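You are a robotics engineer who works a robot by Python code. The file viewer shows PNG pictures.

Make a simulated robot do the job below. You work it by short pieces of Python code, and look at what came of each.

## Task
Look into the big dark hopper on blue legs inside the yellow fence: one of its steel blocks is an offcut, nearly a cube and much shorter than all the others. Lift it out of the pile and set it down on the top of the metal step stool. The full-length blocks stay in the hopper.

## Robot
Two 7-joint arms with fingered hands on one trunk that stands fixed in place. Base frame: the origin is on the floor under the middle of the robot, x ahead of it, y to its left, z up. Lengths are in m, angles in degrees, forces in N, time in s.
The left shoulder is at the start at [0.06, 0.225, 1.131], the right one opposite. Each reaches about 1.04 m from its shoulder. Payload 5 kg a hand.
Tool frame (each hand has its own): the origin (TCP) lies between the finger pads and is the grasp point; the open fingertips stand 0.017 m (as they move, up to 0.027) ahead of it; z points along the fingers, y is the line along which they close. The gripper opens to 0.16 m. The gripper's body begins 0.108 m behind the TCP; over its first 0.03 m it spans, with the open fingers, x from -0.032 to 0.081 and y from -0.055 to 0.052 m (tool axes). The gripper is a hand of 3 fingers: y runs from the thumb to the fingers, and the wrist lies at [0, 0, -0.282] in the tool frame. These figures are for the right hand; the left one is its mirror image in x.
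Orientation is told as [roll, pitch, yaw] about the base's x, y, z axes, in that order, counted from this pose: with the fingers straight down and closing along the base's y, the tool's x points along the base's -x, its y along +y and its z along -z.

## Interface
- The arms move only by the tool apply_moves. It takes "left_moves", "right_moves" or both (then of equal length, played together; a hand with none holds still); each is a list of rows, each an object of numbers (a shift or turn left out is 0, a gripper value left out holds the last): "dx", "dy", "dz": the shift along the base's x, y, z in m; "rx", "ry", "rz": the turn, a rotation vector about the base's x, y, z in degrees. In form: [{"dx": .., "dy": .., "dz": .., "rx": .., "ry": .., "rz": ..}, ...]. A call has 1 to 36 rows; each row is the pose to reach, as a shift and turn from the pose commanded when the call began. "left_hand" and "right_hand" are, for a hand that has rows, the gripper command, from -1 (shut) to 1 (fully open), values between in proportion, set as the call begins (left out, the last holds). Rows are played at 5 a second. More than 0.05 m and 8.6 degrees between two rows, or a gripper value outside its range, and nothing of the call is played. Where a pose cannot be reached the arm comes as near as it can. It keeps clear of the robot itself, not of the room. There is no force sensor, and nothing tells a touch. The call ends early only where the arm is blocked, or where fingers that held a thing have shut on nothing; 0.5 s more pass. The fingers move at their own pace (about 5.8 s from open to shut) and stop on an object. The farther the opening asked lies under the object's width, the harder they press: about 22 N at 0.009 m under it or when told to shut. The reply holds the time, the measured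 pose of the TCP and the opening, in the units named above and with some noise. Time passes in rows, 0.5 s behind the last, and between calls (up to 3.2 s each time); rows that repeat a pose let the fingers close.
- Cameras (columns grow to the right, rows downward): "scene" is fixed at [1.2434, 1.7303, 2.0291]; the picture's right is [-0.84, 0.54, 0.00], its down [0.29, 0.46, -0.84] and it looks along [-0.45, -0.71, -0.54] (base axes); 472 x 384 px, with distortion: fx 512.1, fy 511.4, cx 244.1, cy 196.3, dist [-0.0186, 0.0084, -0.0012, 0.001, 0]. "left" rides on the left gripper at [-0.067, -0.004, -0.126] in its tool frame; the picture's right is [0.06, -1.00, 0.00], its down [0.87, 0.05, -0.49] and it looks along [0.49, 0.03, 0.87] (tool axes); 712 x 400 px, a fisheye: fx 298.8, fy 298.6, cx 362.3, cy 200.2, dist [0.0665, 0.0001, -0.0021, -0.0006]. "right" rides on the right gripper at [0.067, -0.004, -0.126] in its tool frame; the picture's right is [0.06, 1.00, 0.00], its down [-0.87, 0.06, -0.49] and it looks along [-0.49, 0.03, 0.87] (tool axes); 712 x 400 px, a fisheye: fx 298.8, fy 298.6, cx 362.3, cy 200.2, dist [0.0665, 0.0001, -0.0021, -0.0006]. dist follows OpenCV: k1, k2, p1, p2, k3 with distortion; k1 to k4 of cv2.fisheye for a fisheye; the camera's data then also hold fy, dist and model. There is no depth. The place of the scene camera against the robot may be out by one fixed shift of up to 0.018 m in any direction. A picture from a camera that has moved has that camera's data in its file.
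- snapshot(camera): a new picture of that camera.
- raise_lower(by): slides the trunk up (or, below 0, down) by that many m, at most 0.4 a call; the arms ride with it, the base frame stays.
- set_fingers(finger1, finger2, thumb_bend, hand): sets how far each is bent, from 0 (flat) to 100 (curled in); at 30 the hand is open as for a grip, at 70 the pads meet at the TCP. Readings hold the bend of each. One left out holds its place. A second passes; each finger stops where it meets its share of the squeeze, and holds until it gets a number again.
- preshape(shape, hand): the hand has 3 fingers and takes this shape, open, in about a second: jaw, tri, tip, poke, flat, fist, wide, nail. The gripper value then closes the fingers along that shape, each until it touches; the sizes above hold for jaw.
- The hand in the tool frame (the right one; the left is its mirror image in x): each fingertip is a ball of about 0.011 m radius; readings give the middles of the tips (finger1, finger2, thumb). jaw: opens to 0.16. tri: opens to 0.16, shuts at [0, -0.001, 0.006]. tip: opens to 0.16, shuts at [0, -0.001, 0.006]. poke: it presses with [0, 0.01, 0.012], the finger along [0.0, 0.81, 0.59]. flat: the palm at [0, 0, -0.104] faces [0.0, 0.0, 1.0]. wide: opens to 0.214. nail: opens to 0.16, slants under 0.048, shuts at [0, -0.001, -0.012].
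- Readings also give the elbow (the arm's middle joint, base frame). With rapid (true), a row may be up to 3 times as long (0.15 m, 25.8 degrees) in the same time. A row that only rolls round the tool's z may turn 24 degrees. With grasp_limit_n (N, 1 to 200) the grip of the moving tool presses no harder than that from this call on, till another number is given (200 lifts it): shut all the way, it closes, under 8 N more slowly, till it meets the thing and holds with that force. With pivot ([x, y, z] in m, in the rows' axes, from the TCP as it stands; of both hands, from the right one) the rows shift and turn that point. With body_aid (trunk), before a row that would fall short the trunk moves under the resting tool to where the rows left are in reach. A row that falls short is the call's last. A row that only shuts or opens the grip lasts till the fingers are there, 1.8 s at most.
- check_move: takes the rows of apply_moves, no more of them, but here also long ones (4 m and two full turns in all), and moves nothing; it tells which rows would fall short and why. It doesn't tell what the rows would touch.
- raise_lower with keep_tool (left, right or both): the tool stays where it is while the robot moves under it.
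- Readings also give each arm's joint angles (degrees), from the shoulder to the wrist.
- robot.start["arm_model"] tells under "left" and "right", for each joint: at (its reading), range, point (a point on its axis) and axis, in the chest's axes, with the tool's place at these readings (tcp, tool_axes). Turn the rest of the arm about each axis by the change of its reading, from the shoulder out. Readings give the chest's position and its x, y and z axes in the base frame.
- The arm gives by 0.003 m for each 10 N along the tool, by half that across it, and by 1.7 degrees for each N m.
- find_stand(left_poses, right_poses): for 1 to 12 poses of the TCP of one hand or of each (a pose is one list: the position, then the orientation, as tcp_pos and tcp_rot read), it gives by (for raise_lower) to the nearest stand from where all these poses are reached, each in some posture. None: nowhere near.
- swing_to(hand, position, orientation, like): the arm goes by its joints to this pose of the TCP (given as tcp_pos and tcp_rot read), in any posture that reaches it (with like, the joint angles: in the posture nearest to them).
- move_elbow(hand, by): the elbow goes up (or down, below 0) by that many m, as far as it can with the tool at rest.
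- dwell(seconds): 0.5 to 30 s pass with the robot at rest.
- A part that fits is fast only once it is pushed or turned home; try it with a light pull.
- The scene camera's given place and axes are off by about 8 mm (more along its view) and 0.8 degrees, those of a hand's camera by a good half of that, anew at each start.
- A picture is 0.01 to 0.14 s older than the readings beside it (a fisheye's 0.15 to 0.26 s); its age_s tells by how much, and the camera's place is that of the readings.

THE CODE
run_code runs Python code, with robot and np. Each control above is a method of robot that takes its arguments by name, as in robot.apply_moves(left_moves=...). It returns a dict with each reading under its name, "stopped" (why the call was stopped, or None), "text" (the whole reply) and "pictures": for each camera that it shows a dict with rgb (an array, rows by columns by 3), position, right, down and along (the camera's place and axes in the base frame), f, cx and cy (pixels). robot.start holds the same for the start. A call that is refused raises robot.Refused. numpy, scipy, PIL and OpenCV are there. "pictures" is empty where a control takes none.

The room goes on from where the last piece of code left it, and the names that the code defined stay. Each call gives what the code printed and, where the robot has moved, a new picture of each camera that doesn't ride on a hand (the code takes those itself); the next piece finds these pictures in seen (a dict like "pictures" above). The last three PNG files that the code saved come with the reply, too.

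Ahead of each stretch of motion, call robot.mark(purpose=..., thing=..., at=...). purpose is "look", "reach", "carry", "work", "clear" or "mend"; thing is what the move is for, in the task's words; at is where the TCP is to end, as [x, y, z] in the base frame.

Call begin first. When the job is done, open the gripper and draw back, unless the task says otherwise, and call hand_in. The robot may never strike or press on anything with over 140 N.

Request:
begin()

```text
The code runs in /workdir/runs/start0.
time_s: 0.0
left_tcp_pos: [0.2039, 0.6622, 1.2707]
left_tcp_rot: [0.0, 0.0, -0.1]
left_width: 0.1596
left_shape: jaw
left_bend: [30.0, 30.0, 30.0]
left_fingertips: [[-0.015, 0.0909, 0.0059], [0.0153, 0.0908, 0.0067], [0.0005, -0.092, 0.0053]]
left_joint angles: [54.1, -8.8, -5.7, 81.3, -46.0, 109.4, -6.8]
left_elbow: [0.0437, 0.3491, 1.5166]
right_tcp_pos: [0.5304, 0.0324, 1.2475]
right_tcp_rot: [0.1, 0.0, 0.1]
right_width: 0.1598
right_shape: jaw
right_bend: [30.0, 30.0, 30.0]
right_fingertips: [[0.0149, 0.0903, 0.0065], [-0.0156, 0.0906, 0.0071], [0.0005, -0.0928, 0.0046]]
right_joint angles: [-42.6, 32.7, -6.6, 68.9, -48.2, 110.5, -87.9]
right_elbow: [0.2461, -0.1814, 1.4869]
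trunk travel left (down, up): [-0.519, 0.071]
chest position: [-0.0004, -0.0001, 1.1304]
chest axes: [[1.0, 0.0004, 0.0], [-0.0004, 1.0, -0.0001], [0.0, 0.0001, 1.0]]
at 0 s; pictures: scene
```

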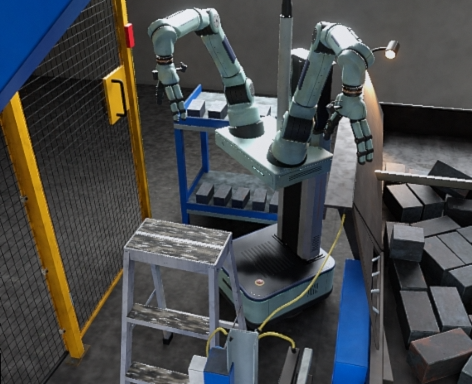

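```python
from PIL import Image
import cv2
print(robot.start.keys())
print(robot.start['arm_model'])
def save(p,name,s=1):
    im=Image.fromarray(p['rgb'])
    if s!=1: im=im.resize((int(im.width*s),int(im.height*s)),Image.LANCZOS)
    im.save(name)
P0={}
for c in ['scene','left','right']:
    r=robot.snapshot(camera=c)
    p=r['pictures'][c]; P0[c]=p
    print(c,{k:v for k,v in p.items() if k!='rgb'})
    save(p,c+'.png',2.5 if c=='scene' else 2)
```

```text
dict_keys(['stopped', 'text', 'time_s', 'left_tcp_pos', 'left_tcp_rot', 'left_width', 'left_shape', 'left_bend', 'left_fingertips', 'left_joint angles', 'left_elbow', 'right_tcp_pos', 'right_tcp_rot', 'right_width', 'right_shape', 'right_bend', 'right_fingertips', 'right_joint angles', 'right_elbow', 'trunk travel left (down, up)', 'chest position', 'chest axes', 'pictures', 'arm_model'])
{'left': {'at': [54.09, -8.79, -5.75, 81.29, -45.99, 109.36, -6.78], 'range': [[-129.0, 129.0], [-84.0, 118.0], [-147.0, 147.0], [2.0, 147.0], [-164.0, 164.0], [-164.0, 164.0], [-172.0, 172.0]], 'point': [[0.06, 0.1661, -0.1603], [0.06, 0.2247, 0.0001], [0.0491, 0.2515, 0.1171], [0.0432, 0.3473, 0.3842], [0.0907, 0.4502, 0.4223], [0.2051, 0.6615, 0.4219], [0.2051, 0.6615, 0.3519]], 'axis': [[0.0, 0.3428, 0.9394], [-0.81, 0.5509, -0.2011], [0.0897, -0.2224, -0.9708], [-0.8639, 0.4676, -0.1869], [-0.4763, -0.8793, 0.0015], [-0.8599, -0.1022, 0.5001], [0.0, -0.0001, 1.0]], 'slides': [False, False, False, False, False, False, False], 'tcp': [0.2051, 0.6615, 0.1402], 'tool_axes': [[-1.0, 0.0001, 0.0], [0.0001, 1.0, 0.0001], [0.0, 0.0001, -1.0]]}, 'right': {'at': [-42.56, 32.73, -6.56, 68.86, -48.16, 110.53, -87.9], 'range': [[-129.0, 129.0], [-84.0, 118.0], [-147.0, 147.0], [2.0, 147.0], [-164.0, 164.0], [-164.0, 164.0], [-172.0, 172.0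]], 'point': [[0.06, -0.1664, -0.1604], [0.06, -0.225, 0.0], [0.1079, -0.2184, 0.1104], [0.2469, -0.1781, 0.3546], [0.3409, -0.1157, 0.3941], [0.5307, 0.0316, 0.3974], [0.5307, 0.0317, 0.3274]], 'axis': [[0.0, 0.343, -0.9393], [-0.6764, 0.6918, 0.2526], [0.3982, 0.055, 0.9157], [-0.6012, 0.7696, 0.2152], [0.7898, 0.6132, 0.0136], [-0.0306, 0.8662, -0.4989], [-0.0001, 0.0015, -1.0]], 'slides': [False, False, False, False, False, False, False], 'tcp': [0.5306, 0.032, 0.1157], 'tool_axes': [[-1.0, 0.0013, 0.0002], [0.0013, 1.0, 0.0015], [-0.0001, 0.0015, -1.0]]}}
scene {'position': array([1.2434, 1.7303, 2.0291]), 'right': array([-0.8436,  0.537 ,  0.    ]), 'down': array([ 0.2926,  0.4596, -0.8386]), 'along': array([-0.4503, -0.7074, -0.5448]), 'f': 512.1, 'cx': 244.1, 'cy': 196.3, 'fy': 511.4, 'dist': array([-0.0186,  0.0084, -0.0012,  0.001 ,  0.    ]), 'model': 'radial', 'age_s': 0.074}
left {'position': array([0.2702, 0.6577, 1.3969]), 'right': array([-0.0617, -0.9981, -0.0015]), 'down': array([-0.8697,  0.053 ,  0.4906]), 'along': array([-0.4896,  0.0316, -0.8714]), 'f': 298.8, 'cx': 362.3, 'cy': 200.2, 'fy': 298.6, 'dist': array([ 0.0665,  0.0001, -0.0021, -0.0006]), 'model': 'fisheye', 'age_s': 0.197}
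right {'position': array([0.4648, 0.0281, 1.3725]), 'right': array([-0.0628,  0.998 ,  0.0013]), 'down': array([0.869 , 0.0539, 0.4919]), 'along': array([ 0.4908,  0.032 , -0.8707]), 'f': 298.8, 'cx': 362.3, 'cy': 200.2, 'fy': 298.6, 'dist': array([ 0.0665,  0.0001, -0.0021, -0.0006]), 'model': 'fisheye', 'age_s': 0.16}
at 0 s; pictures: scene.png, left.png, right.png
```

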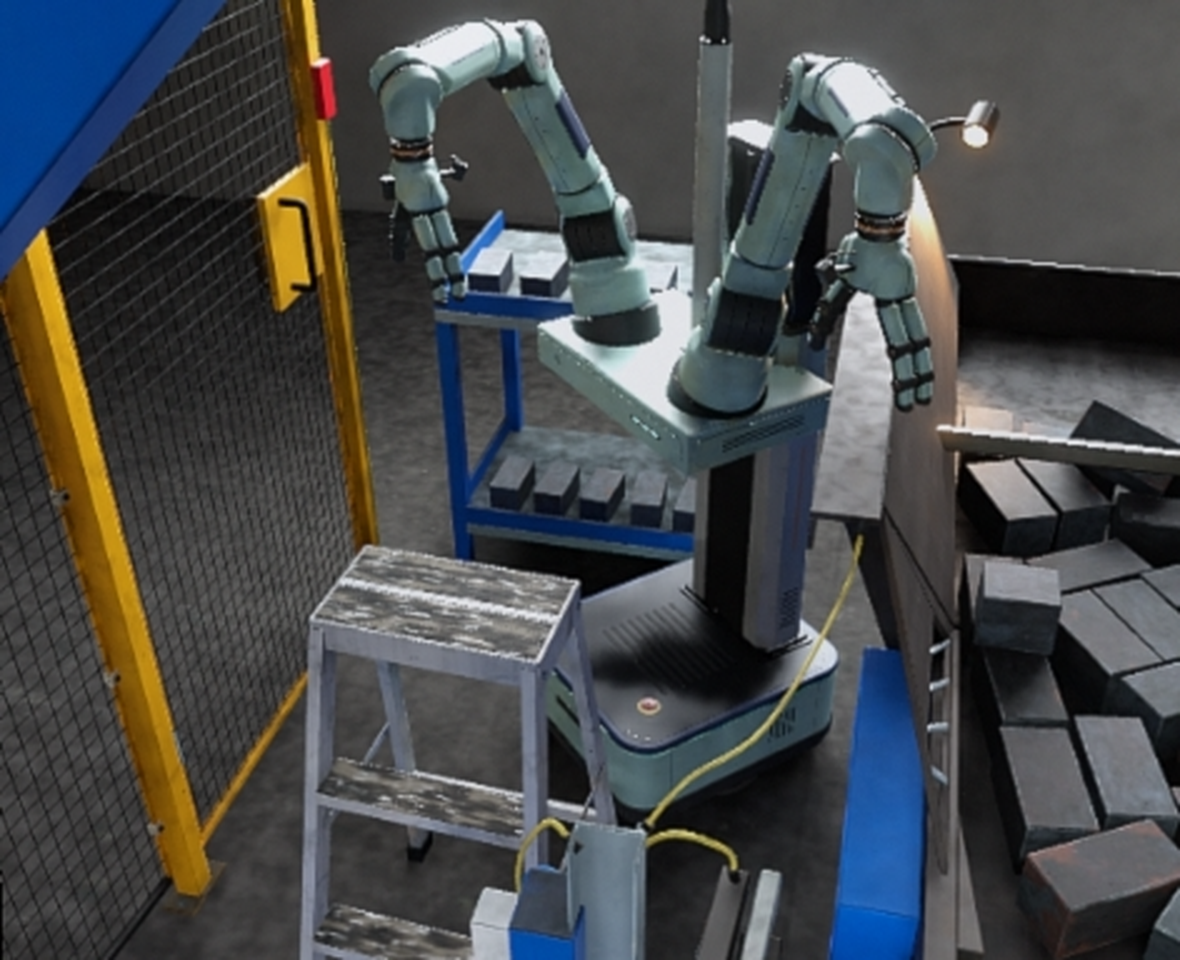

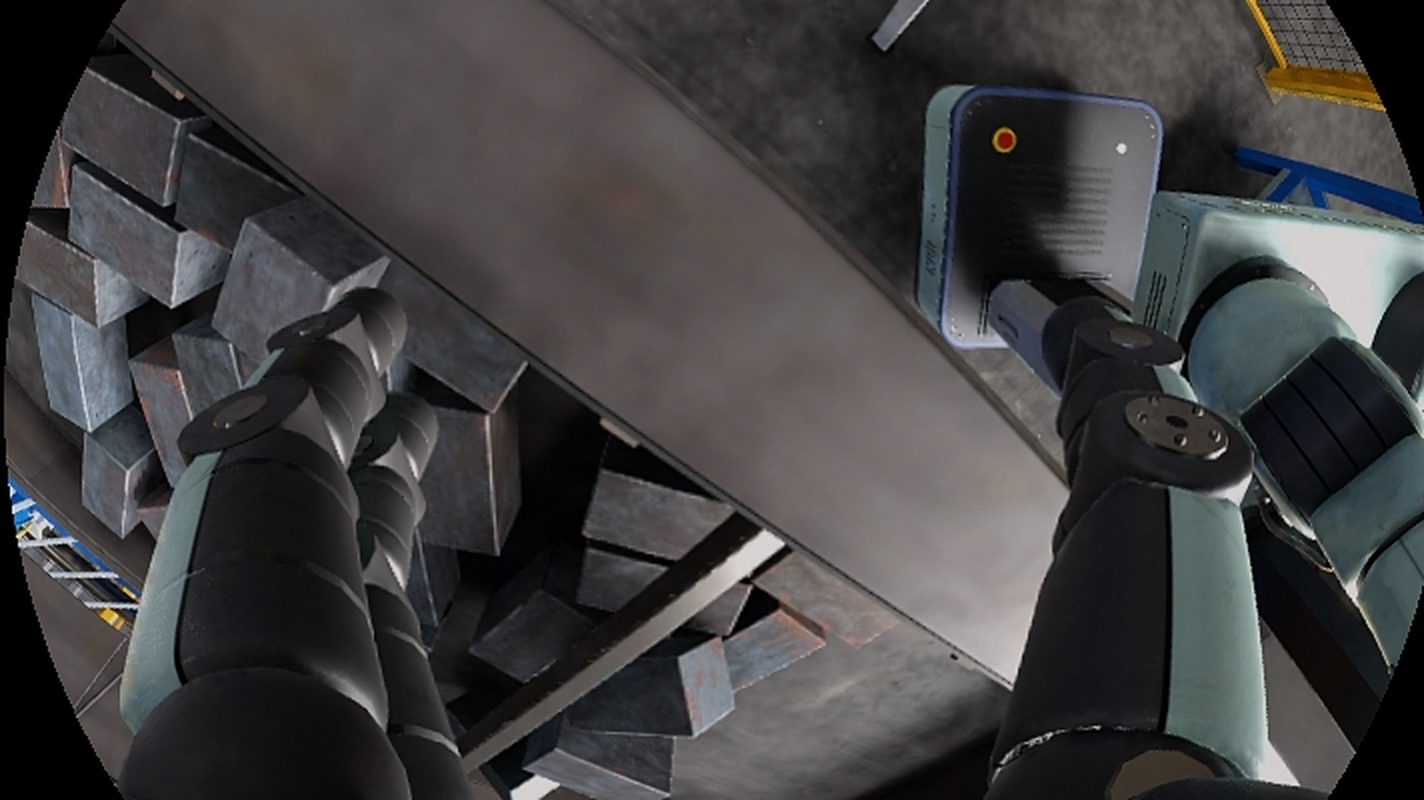

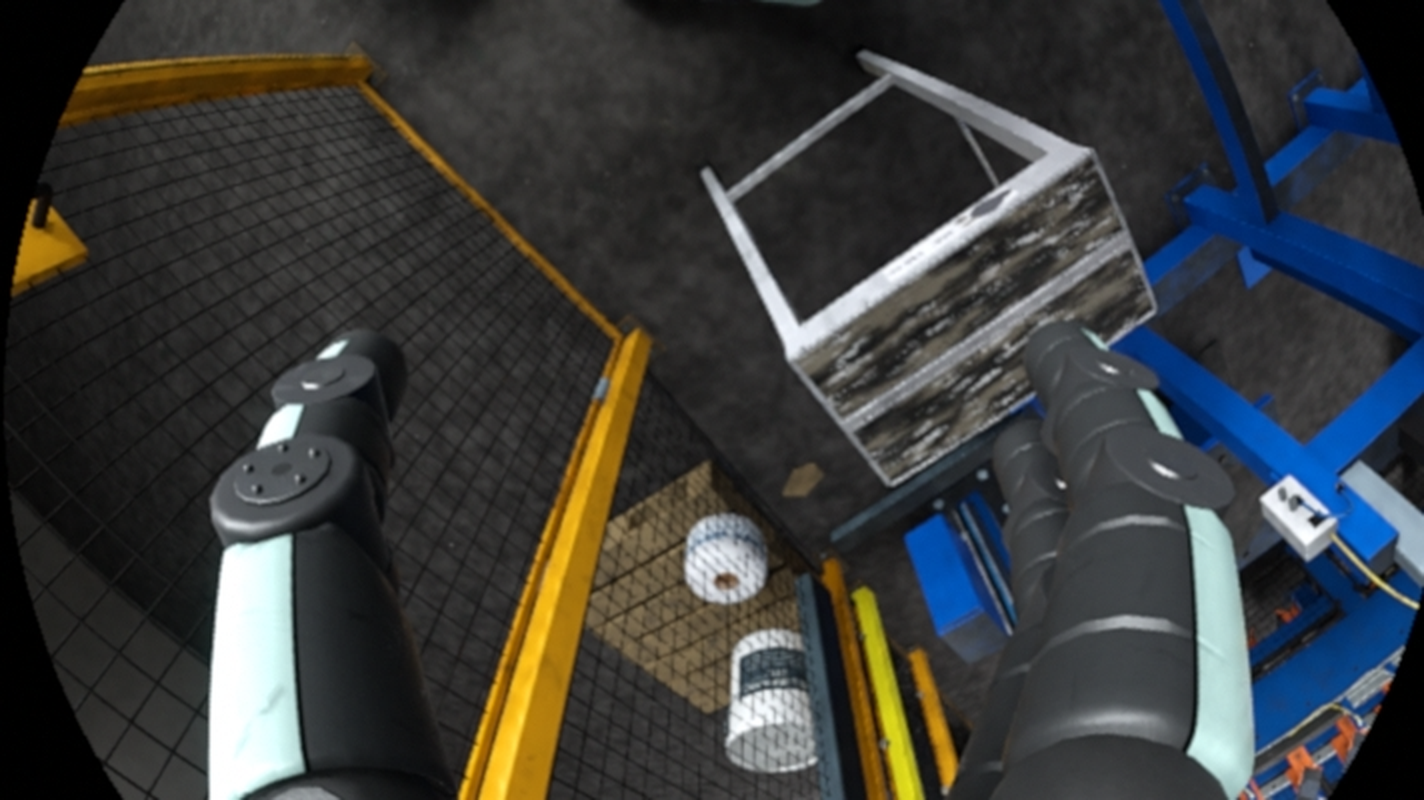

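```python
def Kof(p): return np.array([[p['f'],0,p['cx']],[0,p['fy'],p['cy']],[0,0,1.]])
def Rof(p): return np.array([p['right'],p['down'],p['along']]).T
def ray(p,u,v):
    pt=np.array([[[u,v]]],float)
    if p['model']=='fisheye': n=cv2.fisheye.undistortPoints(pt,Kof(p),np.array(p['dist']))[0,0]
    else: n=cv2.undistortPoints(pt,Kof(p),np.array(p['dist']))[0,0]
    d=Rof(p)@np.array([n[0],n[1],1.]); return np.array(p['position']),d/np.linalg.norm(d)
def proj(p,X):
    X=np.atleast_2d(np.array(X,float)); Xc=(X-p['position'])@Rof(p)
    if p['model']=='fisheye':
        r=np.hypot(Xc[:,0],Xc[:,1]); th=np.arctan2(r,Xc[:,2]); k=p['dist']
        td=th*(1+k[0]*th**2+k[1]*th**4+k[2]*th**6+k[3]*th**8)
        return np.c_[p['cx']+p['f']*td*Xc[:,0]/r,p['cy']+p['fy']*td*Xc[:,1]/r]
    return cv2.projectPoints(Xc,np.zeros(3),np.zeros(3),Kof(p),np.array(p['dist']))[0][:,0]
def tri(obs):
    A=np.zeros((3,3));b=np.zeros(3);rs=[ray(*o) for o in obs]
    for o,d in rs:
        M=np.eye(3)-np.outer(d,d);A+=M;b+=M@o
    X=np.linalg.solve(A,b)
    return X,[float(np.linalg.norm(np.cross(X-o,d))) for o,d in rs]
def onz(p,u,v,z):
    o,d=ray(p,u,v); return o+d*(z-o[2])/d[2]
from PIL import ImageDraw
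def crop(p,box,s,name,gain=1.0,grid=10,pts=None,lines=None):
    a=p['rgb'].astype(float)/255
    a=(np.clip(a,0,1)**(1/gain)*255).astype(np.uint8)
    im=Image.fromarray(a).crop(box).resize(((box[2]-box[0])*s,(box[3]-box[1])*s),Image.BICUBIC)
    d=ImageDraw.Draw(im)
    T=lambda u,v:((u-box[0]+.5)*s,(v-box[1]+.5)*s)
    if grid:
        for u in range((box[0]//grid+1)*grid,box[2],grid):
            x,_=T(u,0); d.line([(x,0),(x,8)],fill='yellow'); d.text((x+2,8),str(u),fill='yellow')
        for v in range((box[1]//grid+1)*grid,box[3],grid):
            _,y=T(0,v); d.line([(0,y),(8,y)],fill='yellow'); d.text((10,y-5),str(v),fill='yellow')
    if pts is not None:
        for u,v in pts:
            x,y=T(u,v); d.ellipse([x-2,y-2,x+2,y+2],outline='red')
    if lines is not None:
        for l in lines: d.line([T(*q) for q in l],fill='lime')
    im.save(name)
crop(P0['scene'],(360,190,472,300),9,'a.png',1.4)
crop(P0['left'],(80,70,240,210),7,'b.png',1.4)
crop(P0['scene'],(340,120,472,384),4,'c.png',1.5,20)
```

```text
at 0 s; pictures: a.png, b.png, c.png
```

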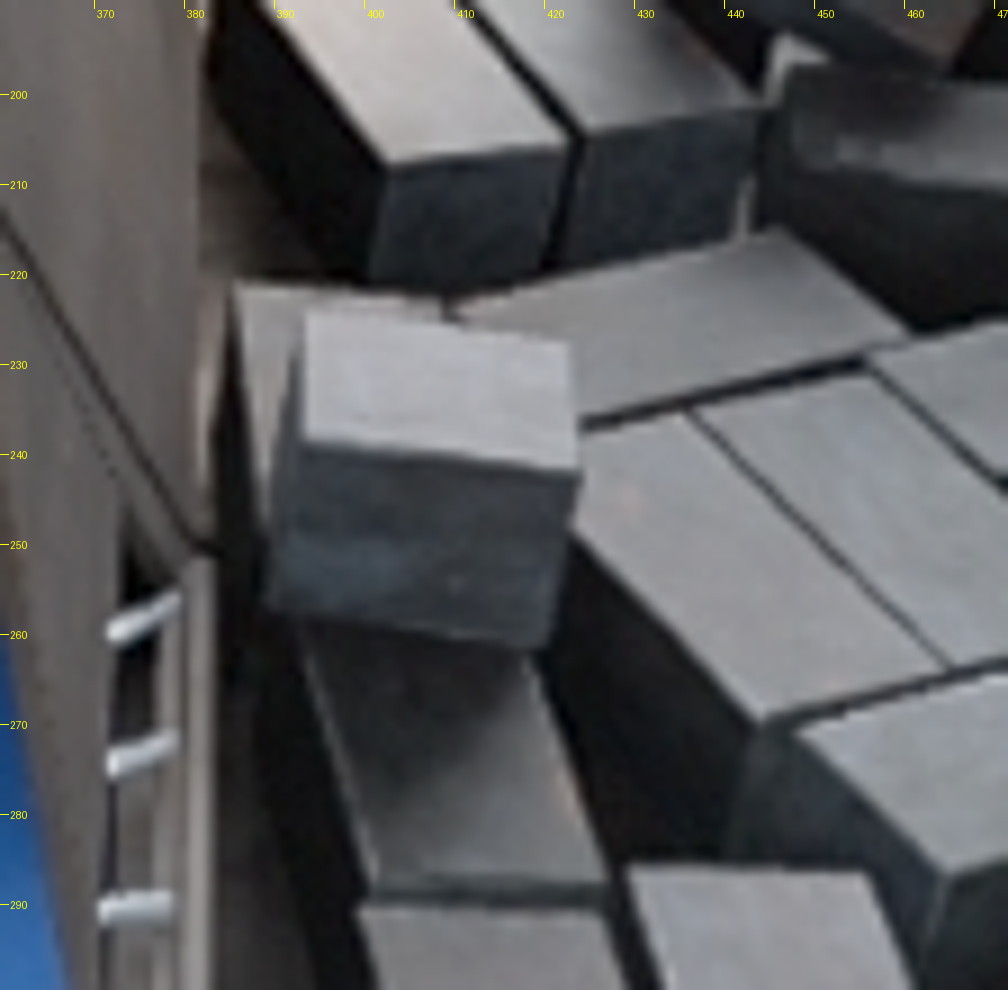

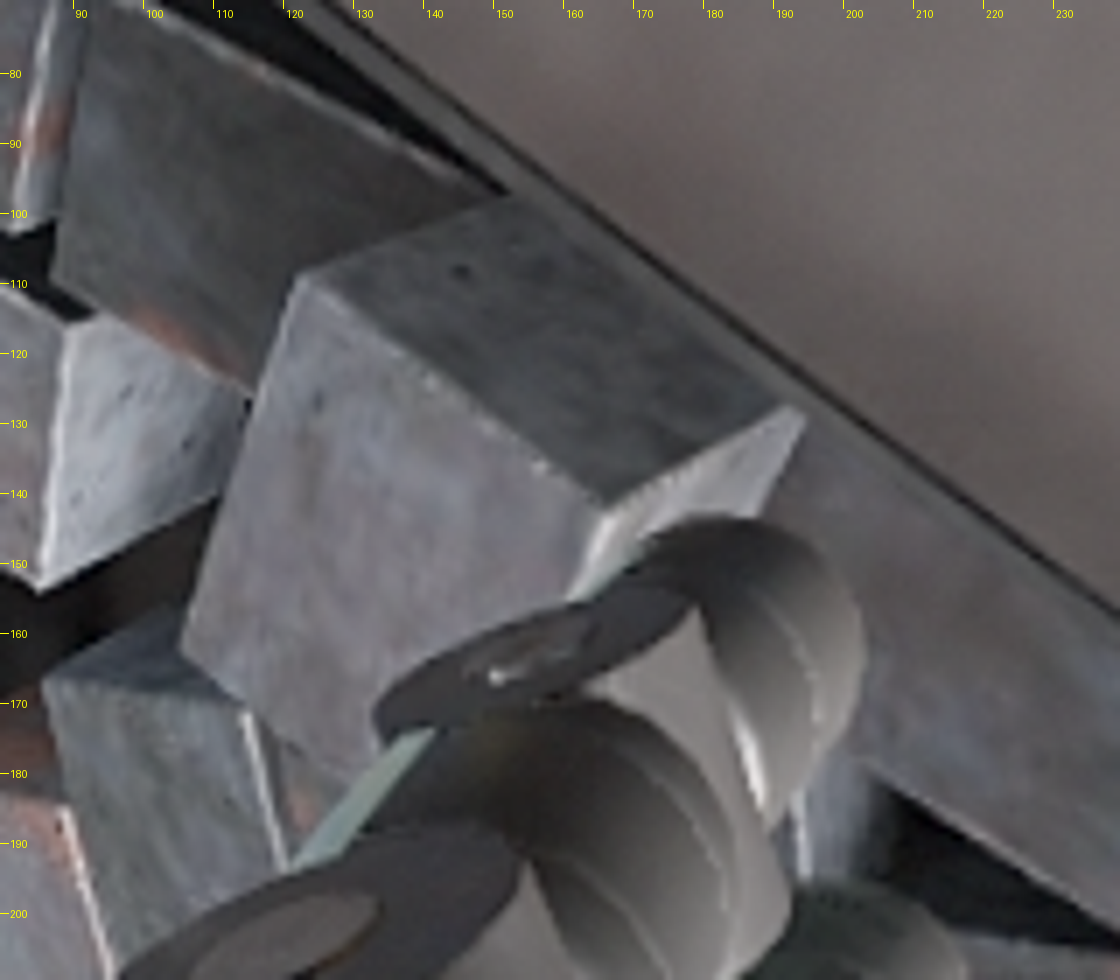

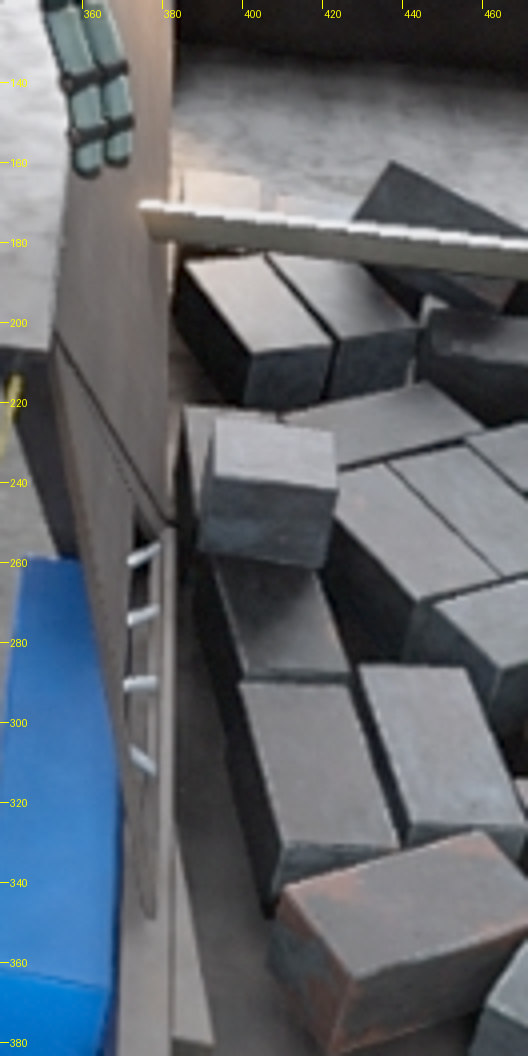

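```python
S,L,Rr=P0['scene'],P0['left'],P0['right']
np.set_printoptions(precision=4,suppress=True)
c={}
for n,a,b in [('A',(393.3,223.8),(165.5,142.5)),('D',(393,238.3),(122.5,108.5)),('C',(424,242),(105.5,162)),("D'",(389,257),(152,97.5))]:
    c[n],e=tri([(S,*a),(L,*b)]);print(n,c[n],e)
for a,b in [('A','D'),('D','C'),('D',"D'")]: print(a,b,c[b]-c[a],np.linalg.norm(c[a]-c[b]))
crop(S,(110,205,250,285),8,'a.png',1.2)
crop(Rr,(380,60,600,260),5,'b.png',1.2)
crop(L,(0,0,712,400),2,'c.png',1.8,50)
```

```text
A [0.1847 0.9016 1.099 ] [0.0104493565083809, 0.010449356508380862]
D [0.2368 0.952  1.0986] [0.009060026066114106, 0.009060026066114196]
C [0.1734 1.0148 1.098 ] [0.00872043753245822, 0.008720437532457962]
D' [0.2381 0.9542 1.031 ] [0.006718854423142942, 0.00671885442314296]
A D [ 0.0521  0.0504 -0.0004] 0.07245741833384865
D C [-0.0635  0.0628 -0.0005] 0.08927757779356285
D D' [ 0.0013  0.0022 -0.0676] 0.0676154043539478
at 0 s; pictures: a.png, b.png, c.png
```

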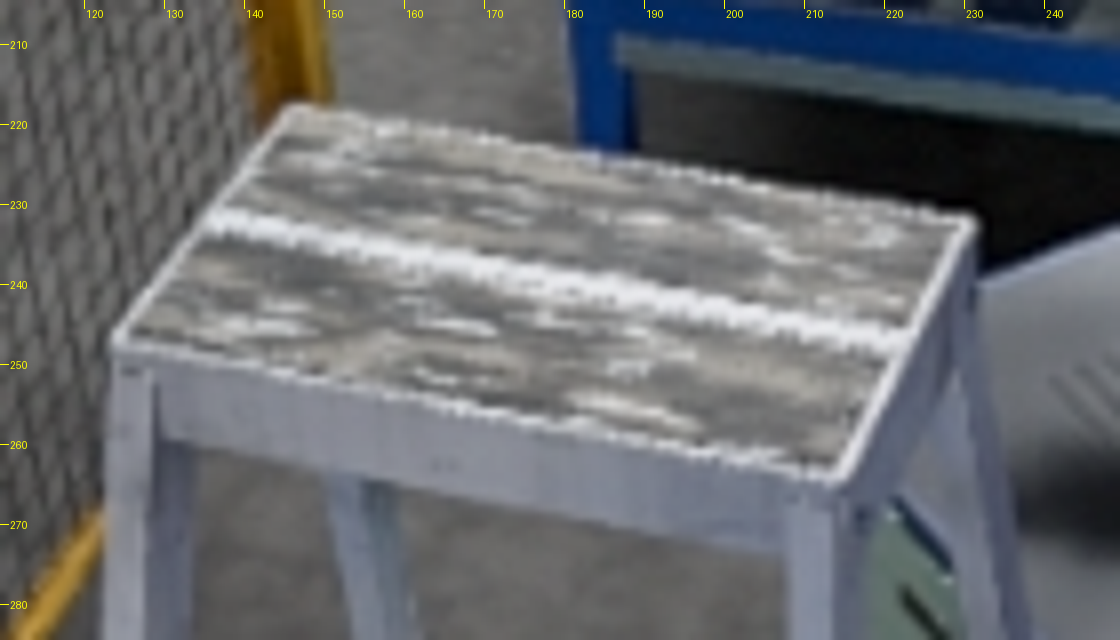

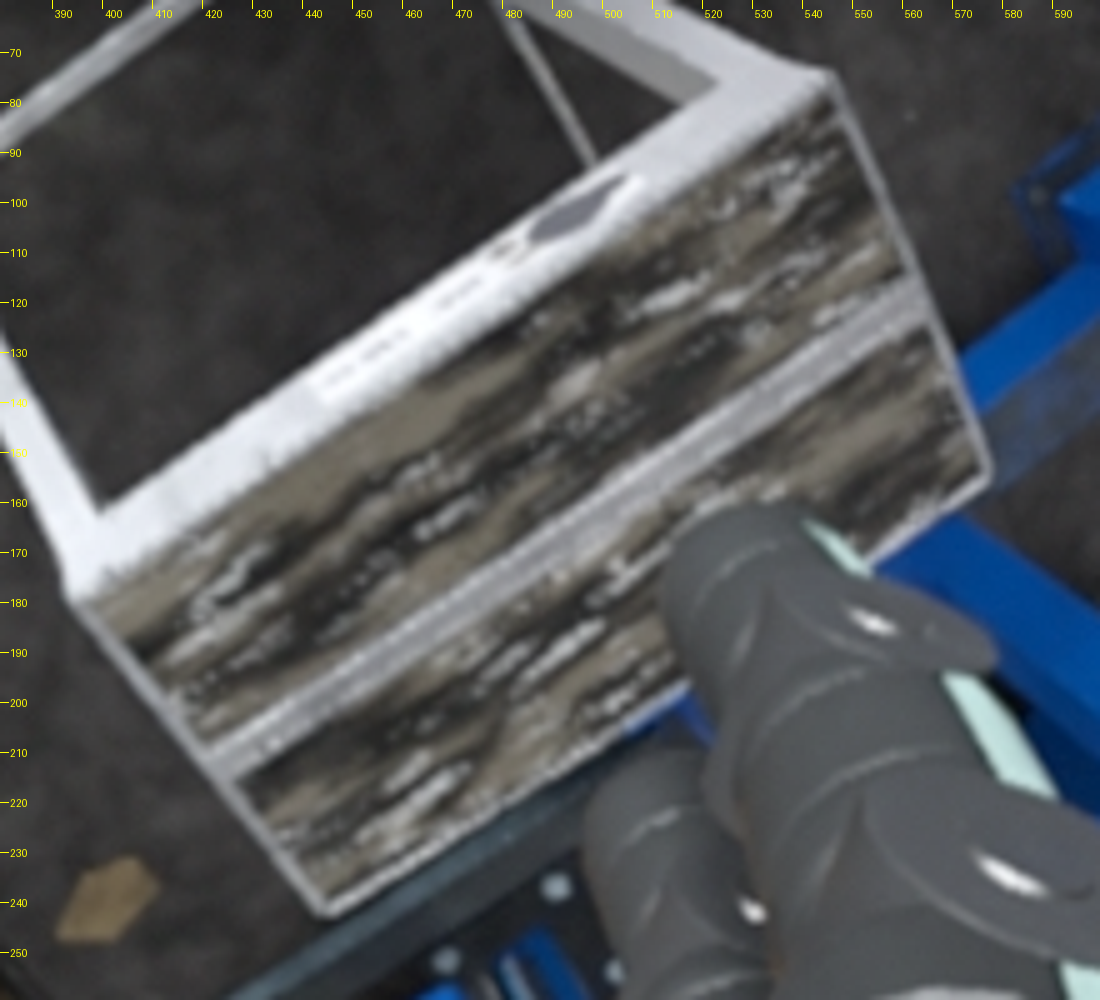

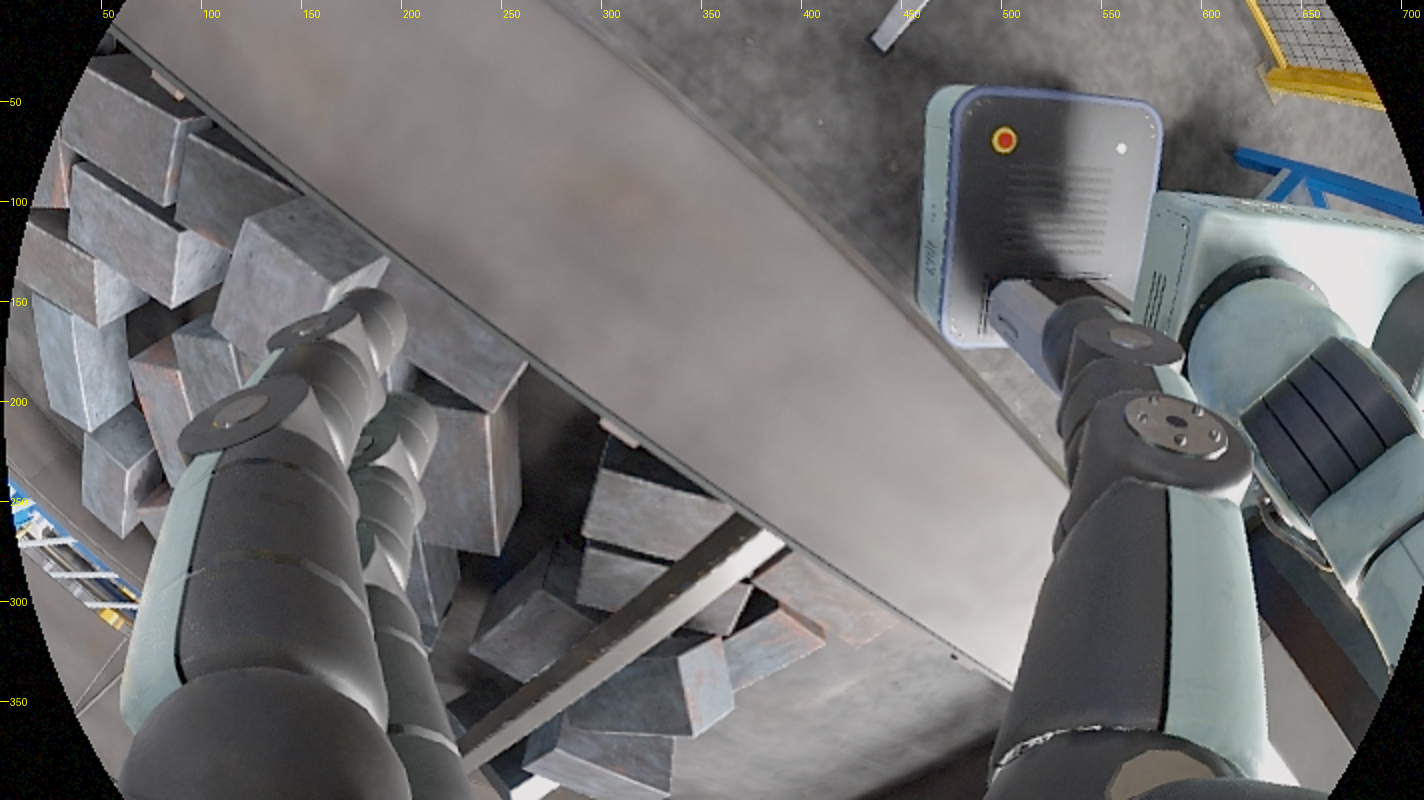

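```python
st=[]
for a,b in [((145.5,217.5),(393,179)),((231.5,231.5),(546,74)),((215,265),(578,155)),((123,247.5),(444,243))]:
    X,e=tri([(S,*a),(Rr,*b)]);print(X,e);st.append(X)
st=np.array(st);print(st.mean(0),[np.linalg.norm(st[i]-st[i-1]) for i in range(4)])
def plane(p,a,b):
    o,d1=ray(p,*a);_,d2=ray(p,*b);n=np.cross(d1,d2);return o,n/np.linalg.norm(n)
o,n=plane(S,(382.5,125),(381.5,245))
for uv in [(55,14),(130,73),(200,126),(300,203),(400,273),(505,344)]:
    q,d=ray(L,*uv);t=((o-q)@n)/(d@n);print(uv,q+t*d)
crop(S,(320,20,440,200),6,'a.png',1.3)
crop(S,(320,200,440,384),6,'b.png',1.3)
```

```text
[0.6937 0.1099 0.8526] [0.014277448309675315, 0.014277448309675221]
[0.4569 0.3782 0.848 ] [0.015095648037295314, 0.015095648037295187]
[0.6063 0.5113 0.8481] [0.015388807009560105, 0.015388807009560126]
[0.8399 0.2417 0.8534] [0.01499840896263912, 0.014998408962638984]
[0.6492 0.3103 0.8505] [np.float64(0.19681017994884478), np.float64(0.3578897172273695), np.float64(0.20005802534881018), np.float64(0.35672706743752464)]
(55, 14) [0.4082 1.0968 1.0426]
(130, 73) [0.2845 0.9771 1.0313]
(200, 126) [0.1911 0.8865 1.024 ]
(300, 203) [0.0643 0.7607 1.029 ]
(400, 273) [-0.0829  0.6163  1.0262]
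(505, 344) [-0.3384  0.3637  1.031 ]
at 0 s; pictures: a.png, b.png
```

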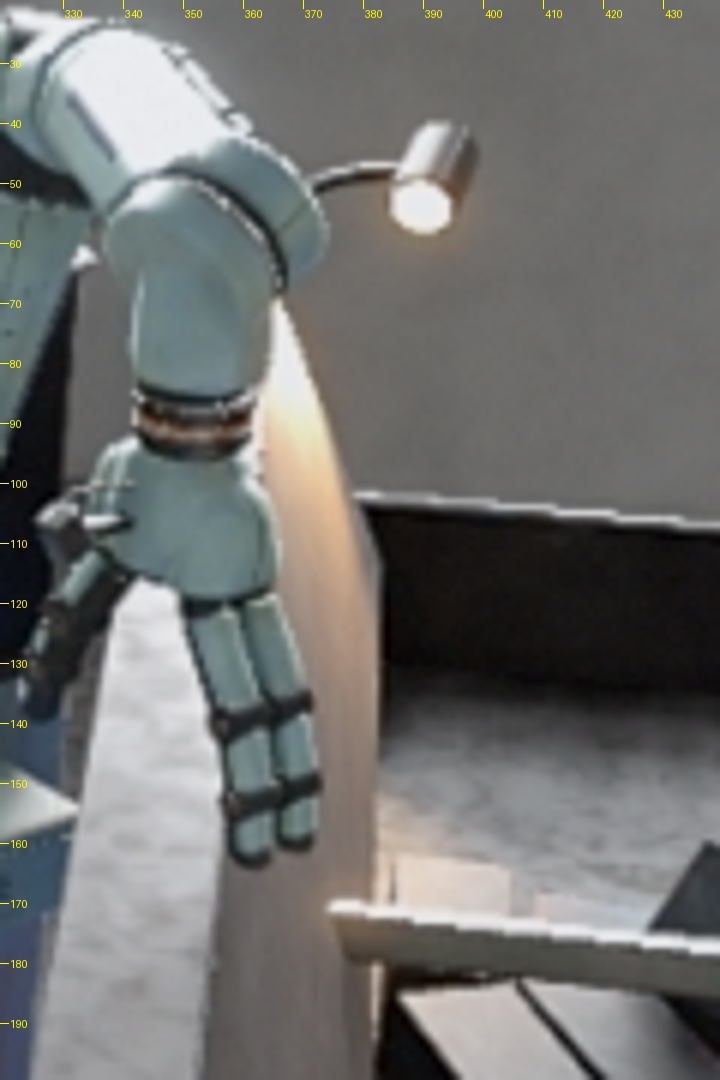

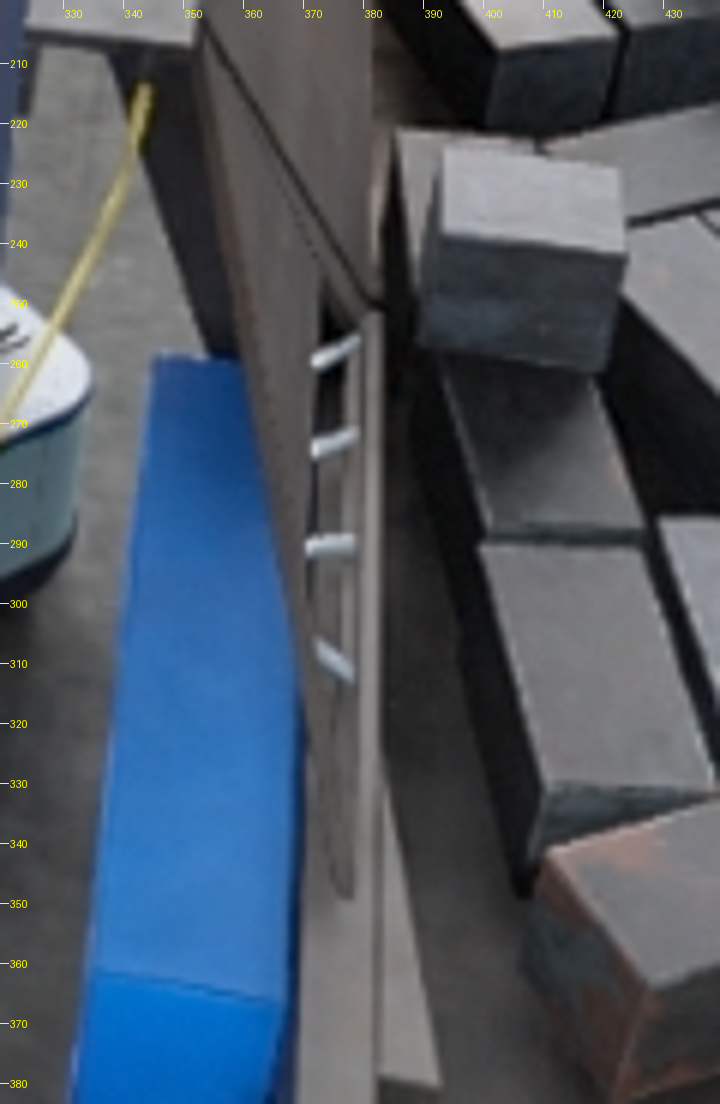

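```python
o,n=plane(S,(365,68),(352.5,204))
rim=[]
for uv in [(55,14),(130,73),(200,126),(300,203),(400,273),(505,344)]:
    q,d=ray(L,*uv);t=((o-q)@n)/(d@n);print(uv,q+t*d);rim.append(q+t*d)
print('corner',onz(S,352.5,204,rim[2][2]),onz(S,365,68,rim[2][2]))
o,n=plane(S,(376,170),(470,179))
for uv in [(385,268),(330,308),(240,378)]:
    q,d=ray(L,*uv);t=((o-q)@n)/(d@n);print('bar',uv,q+t*d)
# check scene calibration against own fingertips
from scipy.spatial.transform import Rotation as Rot
R0=np.diag([-1.,1,-1])
def Rtool(rpy): return Rot.from_euler('xyz',rpy,degrees=True).as_matrix()@R0
s=robot.start
pts=[]
for h in ['left','right']:
    T=np.array(s[h+'_tcp_pos'])+np.array(s[h+'_fingertips'])@Rtool(s[h+'_tcp_rot']).T
    pts+=list(proj(S,T));print(h,T,proj(S,T))
crop(S,(310,90,390,180),10,'a.png',1.3,pts=pts)
crop(S,(140,50,220,140),10,'b.png',1.5,pts=pts)
```

```text
(55, 14) [0.3409 0.8828 1.2153]
(130, 73) [0.2775 0.8204 1.2107]
(200, 126) [0.2301 0.7738 1.2078]
(300, 203) [0.1656 0.71   1.21  ]
(400, 273) [0.0913 0.6367 1.2091]
(505, 344) [-0.0382  0.5088  1.2115]
corner [0.3234 0.8659 1.2078] [-0.5328  0.0207  1.2078]
bar (385, 268) [0.0158 0.6456 1.1193]
bar (330, 308) [-0.0502  0.7225  1.1248]
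bar (240, 378) [-0.2776  0.9381  1.1239]
left [[0.2191 0.7531 1.2648]
 [0.1888 0.753  1.264 ]
 [0.2032 0.5702 1.2654]] [[354.8567 161.1056]
 [362.121  158.7645]
 [320.5493 137.1696]]
right [[ 0.5153  0.1227  1.2412]
 [ 0.5458  0.123   1.2406]
 [ 0.5301 -0.0604  1.2427]] [[176.8246 117.7337]
 [169.3943 119.7744]
 [152.8478 101.9437]]
at 0 s; pictures: a.png, b.png
```

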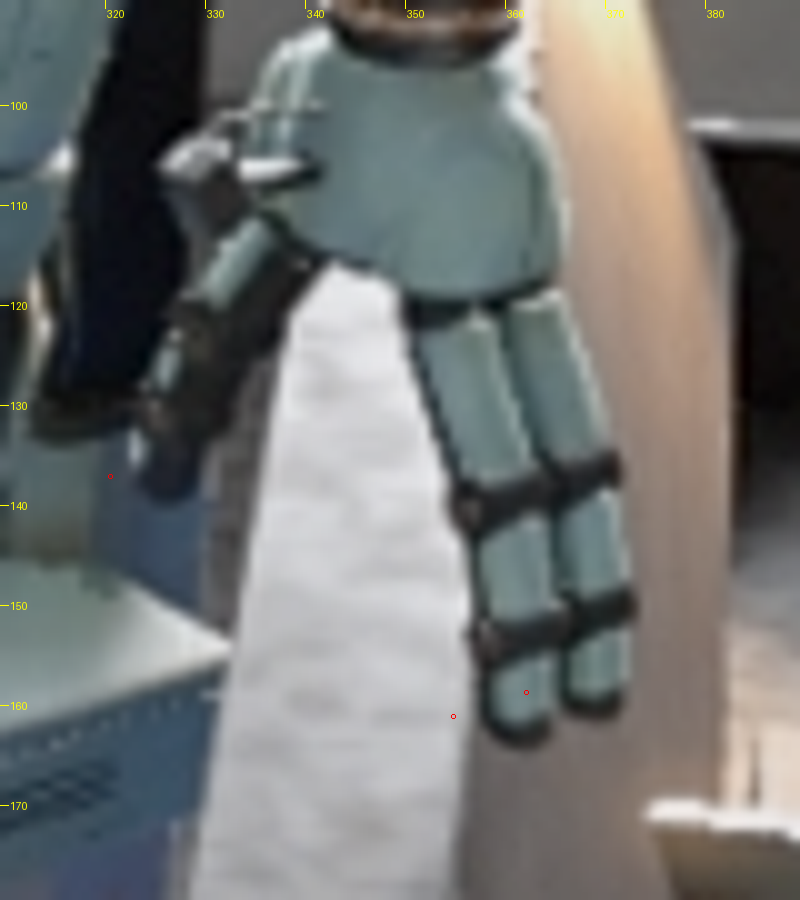

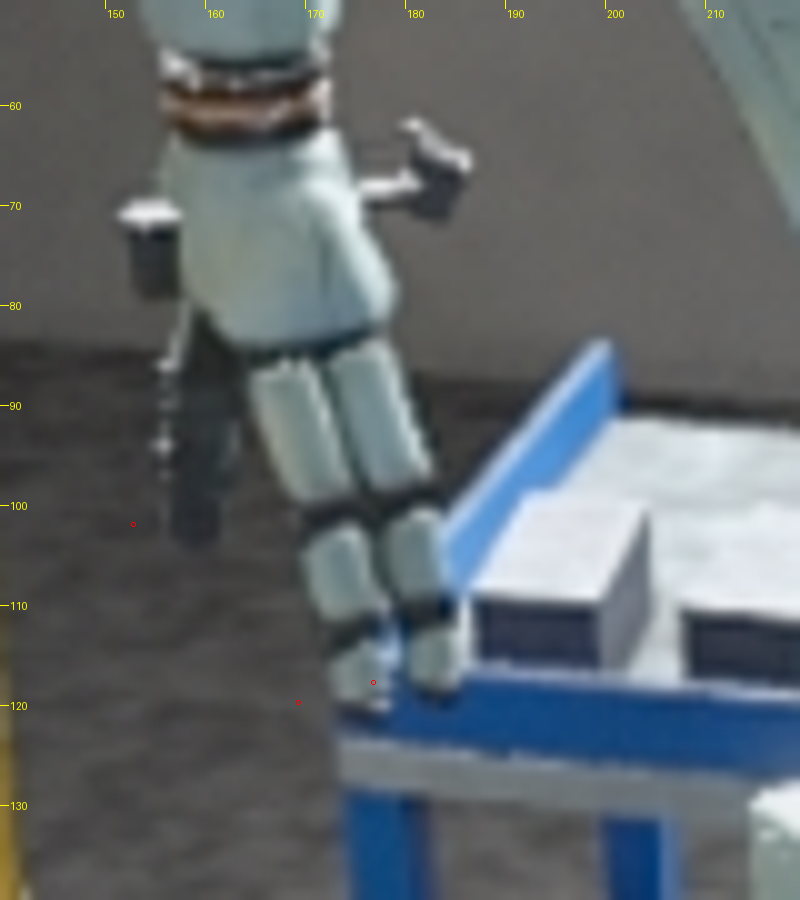

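```python
from scipy.optimize import least_squares
def adj(p,x):
    q=dict(p);R=Rof(p)
    U,_,Vt=np.linalg.svd(R);R=U@Vt
    q['position']=np.array(p['position'])+R@x[:3]
    R=R@Rot.from_rotvec(x[3:6]).as_matrix()
    q['right'],q['down'],q['along']=R.T;return q
tips=np.vstack([np.array(s[h+'_tcp_pos'])+np.array(s[h+'_fingertips'])@Rtool(s[h+'_tcp_rot']).T for h in ['left','right']])
tipuv=np.array([(361.3,160.5),(368.6,158),(326,136.5),(183,116.8),(175.5,118.8),(159,101.3)])
def boxpts(b):
    # b: cx,cy,ztop,yaw,la(along wall),lb,h,(tilt x,y)
    R=Rot.from_euler('z',b[3]).as_matrix()
    if len(b)>7:R=R@Rot.from_rotvec([b[7],b[8],0]).as_matrix()
    o={}
    for n,(i,j) in dict(A=(-1,-1),B=(-1,1),C=(1,1),D=(1,-1)).items():
        o[n]=b[:3]+R@[i*b[4]/2,j*b[5]/2,0];o[n+"'"]=b[:3]+R@[i*b[4]/2,j*b[5]/2,-b[6]]
    return o
cubeS={'A':(393.3,223.8),'B':(422.5,227.5),'C':(424,242),'D':(393,238.3),"D'":(389,257),"C'":(420,262)}
cubeL={'A':(165.5,142.5),'D':(122.5,108.5),'C':(105.5,162),"D'":(152,97.5),"A'":(194,128)}
stS={'A':(145.5,217.5),'B':(231.5,231.5),'C':(215,265),'D':(123,247.5)}
stR={'A':(393,179),'B':(546,74),'C':(578,155),'D':(444,243)}
obsC=[('scene',S,cubeS),('left',L,cubeL)];obsS=[('scene',S,stS),('right',Rr,stR)]
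IDX={'scene':slice(0,6),'left':slice(6,12),'right':slice(12,18)}
def res(x):
    r=[x[0:3]/.011,x[3:6]/np.radians(.6),x[6:9]/.003,x[9:12]/np.radians(.35),x[12:15]/.003,x[15:18]/np.radians(.35)]
    r.append((proj(adj(S,x[:6]),tips)-tipuv).ravel()/.6)
    for ob,b in [(obsC,x[18:27]),(obsS,np.r_[x[27:33],0.04])]:
        B=boxpts(b)
        for cam,p,o in ob:
            r.append((proj(adj(p,x[IDX[cam]]),[B[k] for k in o])-np.array(list(o.values()))).ravel()/.8)
    r.append(x[25:27]/.05)
    return np.concatenate(r)
x0=np.r_[np.zeros(18),.18,.958,1.098,np.radians(45),.072,.09,.068,0,0,.65,.31,.85,np.radians(42),.2,.357]
sol=least_squares(res,x0,x_scale=.01);X=sol.x
sd=np.sqrt(np.diag(np.linalg.inv(sol.jac.T@sol.jac)))
print(sol.cost,X[:18].reshape(3,6));print('cube',X[18:27],sd[18:27]);print('stool',X[27:],sd[27:])
Sa,La=adj(S,X[:6]),adj(L,X[6:12])
o,n=plane(Sa,(365,68),(352.5,204))
rim=[]
for uv in [(55,14),(130,73),(200,126),(300,203),(400,273),(505,344)]:
    q,d=ray(La,*uv);t=((o-q)@n)/(d@n);print(uv,q+t*d);rim.append(q+t*d)
print('corner',onz(Sa,352.5,204,rim[2][2]),onz(Sa,365,68,rim[2][2]))
```

```text
12.505371583221674 [[-0.0039 -0.0003 -0.0026 -0.0019 -0.0095 -0.0006]
 [ 0.001   0.0008 -0.0016  0.0012 -0.0011  0.0016]
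 [ 0.0013 -0.0021 -0.0006  0.0052  0.0046 -0.0034]]
cube [0.1875 0.951  1.098  0.7995 0.0744 0.0878 0.0673 0.0048 0.0034] [0.003  0.0025 0.0029 0.0125 0.0012 0.0014 0.0016 0.0132 0.0149]
stool [0.658  0.3077 0.8473 0.7348 0.2002 0.358 ] [0.0026 0.0037 0.0035 0.0064 0.002  0.0022]
(55, 14) [0.3304 0.8465 1.2455]
(130, 73) [0.2767 0.7927 1.243 ]
(200, 126) [0.2373 0.7531 1.2416]
(300, 203) [0.1844 0.6999 1.2448]
(400, 273) [0.1247 0.6399 1.2455]
(505, 344) [0.0234 0.538  1.25  ]
corner [0.3787 0.8951 1.2416] [-0.4262  0.087   1.2416]
at 0 s; pictures: none, as the robot has not moved
```

```python
uw=np.array([1,1,0])/2**.5; nw=np.array([-1,1,0])/2**.5
def W(P): return np.array([P@uw,P@nw,P[2]])
o,n=plane(Sa,(338.5,120),(323.5,204))
for uv in [(275,0),(350,58),(450,148),(530,238)]:
    q,d=ray(La,*uv);t=((o-q)@n)/(d@n);print('outer',uv,W(q+t*d))
print([W(r) for r in rim])
for uv,top in [((382,250),(352.5,204)),((382.5,113),(365,68))]:
    a=W(onz(Sa,*top,1.243));q,d=ray(Sa,*uv);t=(a[0]-q@uw)/(d@uw);print(a,W(q+t*d))
print('cube',W(X[18:21]))
print('tips',[W(t) for t in tips[:3]])
AM=s['arm_model']['left']
def fk(q,chest):
    R=np.eye(3);t=np.zeros(3);P=[]
    for i in range(7):
        p=np.array(AM['point'][i]);a=np.array(AM['axis'][i]);a=a/np.linalg.norm(a)
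        P.append(R@p+t)
        Ri=Rot.from_rotvec(a*np.radians(q[i]-AM['at'][i])).as_matrix()
        t=R@(p-Ri@p)+t;R=R@Ri
    return np.array(P)+chest,R@np.array(AM['tcp'])+t+chest,R@np.array(AM['tool_axes']).T
def rpy(R): return Rot.from_matrix(R@R0.T).as_euler('xyz',degrees=True)
def Rgrasp(yaw,tilt,cyaw=45.8):
    ax=np.array([np.cos(np.radians(cyaw)),np.sin(np.radians(cyaw)),0])
    return Rot.from_rotvec(ax*np.radians(tilt)).as_matrix()@Rot.from_euler('z',yaw,degrees=True).as_matrix()@R0
G=np.array([.1875,.951,1.068])
for yaw in (-44.2,135.8):
  for tilt in (0,5,10,15,20):
    R=Rgrasp(yaw,tilt);w=G-R[:,2]*.282
    r=robot.find_stand(left_poses=[list(G)+list(rpy(R))])
    print(yaw,tilt,w,np.linalg.norm(w-[.06,.225,1.2]),r['text'])
```

```text
outer (275, 0) [0.7124 0.2852 1.2137]
outer (350, 58) [0.6559 0.2846 1.2052]
outer (450, 148) [0.5613 0.2839 1.1959]
outer (530, 238) [0.4593 0.2851 1.2162]
[array([0.8322, 0.3649, 1.2455]), array([0.7562, 0.3648, 1.243 ]), array([0.7003, 0.3648, 1.2416]), array([0.6253, 0.3645, 1.2448]), array([0.5406, 0.3643, 1.2455]), array([0.3969, 0.3639, 1.25  ])]
[0.9028 0.3651 1.243 ] [0.9028 0.4645 1.0982]
[-0.2357  0.3629  1.243 ] [-0.2357  0.4702  1.0311]
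cube [0.805  0.5399 1.098 ]
tips [array([0.6874, 0.3776, 1.2648]), array([0.6659, 0.399 , 1.264 ]), array([0.5469, 0.2595, 1.2654])]
-44.2 0 [0.1875 0.951  1.35  ] 0.7522182196676707 by: None
-44.2 5 [0.2051 0.9339 1.3489] 0.7387346362529837 by: None
-44.2 10 [0.2226 0.9169 1.3457] 0.7254964291765591 by: None
-44.2 15 [0.2398 0.9001 1.3404] 0.7126207899165723 by: None
-44.2 20 [0.2566 0.8838 1.333 ] 0.7002283558413186 by: 0.0
135.8 0 [0.1875 0.951  1.35  ] 0.7522182196676707 by: None
135.8 5 [0.2051 0.9339 1.3489] 0.7387346362529837 by: None
135.8 10 [0.2226 0.9169 1.3457] 0.7254964291765591 by: None
135.8 15 [0.2398 0.9001 1.3404] 0.7126207899165723 by: None
135.8 20 [0.2566 0.8838 1.333 ] 0.7002283558413186 by: 0.0
at 0 s; pictures: scene
```

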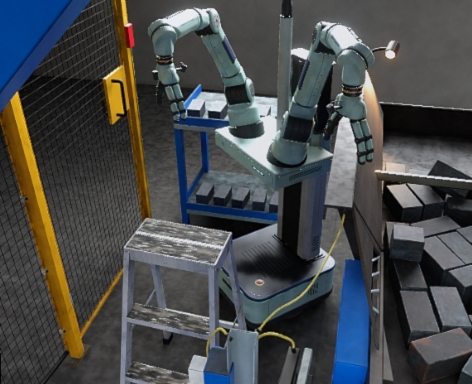

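```python
q0=np.array(s['left_joint angles']);ch=np.array([0,0,1.1304])
for e in (2,10,20,30,40,50,60,81):
    q=q0.copy();q[3]=e;P,_,_=fk(q,ch);print(e,np.linalg.norm(P[5]-P[1]))
def row(p0,Rs,p,R):
    d=np.array(p)-p0;r=np.degrees(Rot.from_matrix(R@Rs.T).as_rotvec())
    return dict(dx=d[0],dy=d[1],dz=d[2],rx=r[0],ry=r[1],rz=r[2])
p0=np.array(s['left_tcp_pos']);Rs=Rtool(s['left_tcp_rot'])
for tilt in (10,15,20,25):
    R=Rgrasp(-44.2,tilt)
    rows=[row(p0,Rs,p0+[0,0,.07],Rs),row(p0,Rs,G-R[:,2]*.22,R),row(p0,Rs,G-R[:,2]*.1,R),row(p0,Rs,G,R),row(p0,Rs,G+[0,0,.05],R)]
    print(tilt,robot.check_move(left_moves=rows)['text'])
```

```text
2 0.7562371438213001
10 0.7589111442257124
20 0.7570753432847309
30 0.7495011422035128
40 0.7362469055932719
50 0.7174148396983498
60 0.6931503373337825
81 0.6253975514357355
10 left hand would fall short: row 2, 3 (row 2: the arm is stretched; short by 0.099 m and 16.0 degrees; another posture of the arm reaches the last pose; with body_aid the robot looks for a place from which the rows are in reach)
left fingertips at the last pose, as now bent (base frame): [[0.262, 1.006, 1.11], [0.241, 1.027, 1.115], [0.124, 0.885, 1.114]]
15 left hand would fall short: row 2, 3 (row 2: the arm is stretched; short by 0.074 m and 14.0 degrees; another posture of the arm reaches the last pose; with body_aid the robot looks for a place from which the rows are in reach)
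left fingertips at the last pose, as now bent (base frame): [[0.261, 1.007, 1.109], [0.241, 1.027, 1.117], [0.124, 0.885, 1.114]]
20 left hand would fall short: row 2 (row 2: the arm is stretched; short by 0.036 m and 7.0 degrees; another posture of the arm reaches the last pose; with body_aid the robot looks for a place from which the rows are in reach)
left fingertips at the last pose, as now bent (base frame): [[0.261, 1.007, 1.108], [0.241, 1.027, 1.118], [0.124, 0.886, 1.114]]
25 every row is in reach
left fingertips at the last pose, as now bent (base frame): [[0.26, 1.008, 1.107], [0.241, 1.027, 1.12], [0.123, 0.886, 1.114]]
at 0 s; pictures: scene
```

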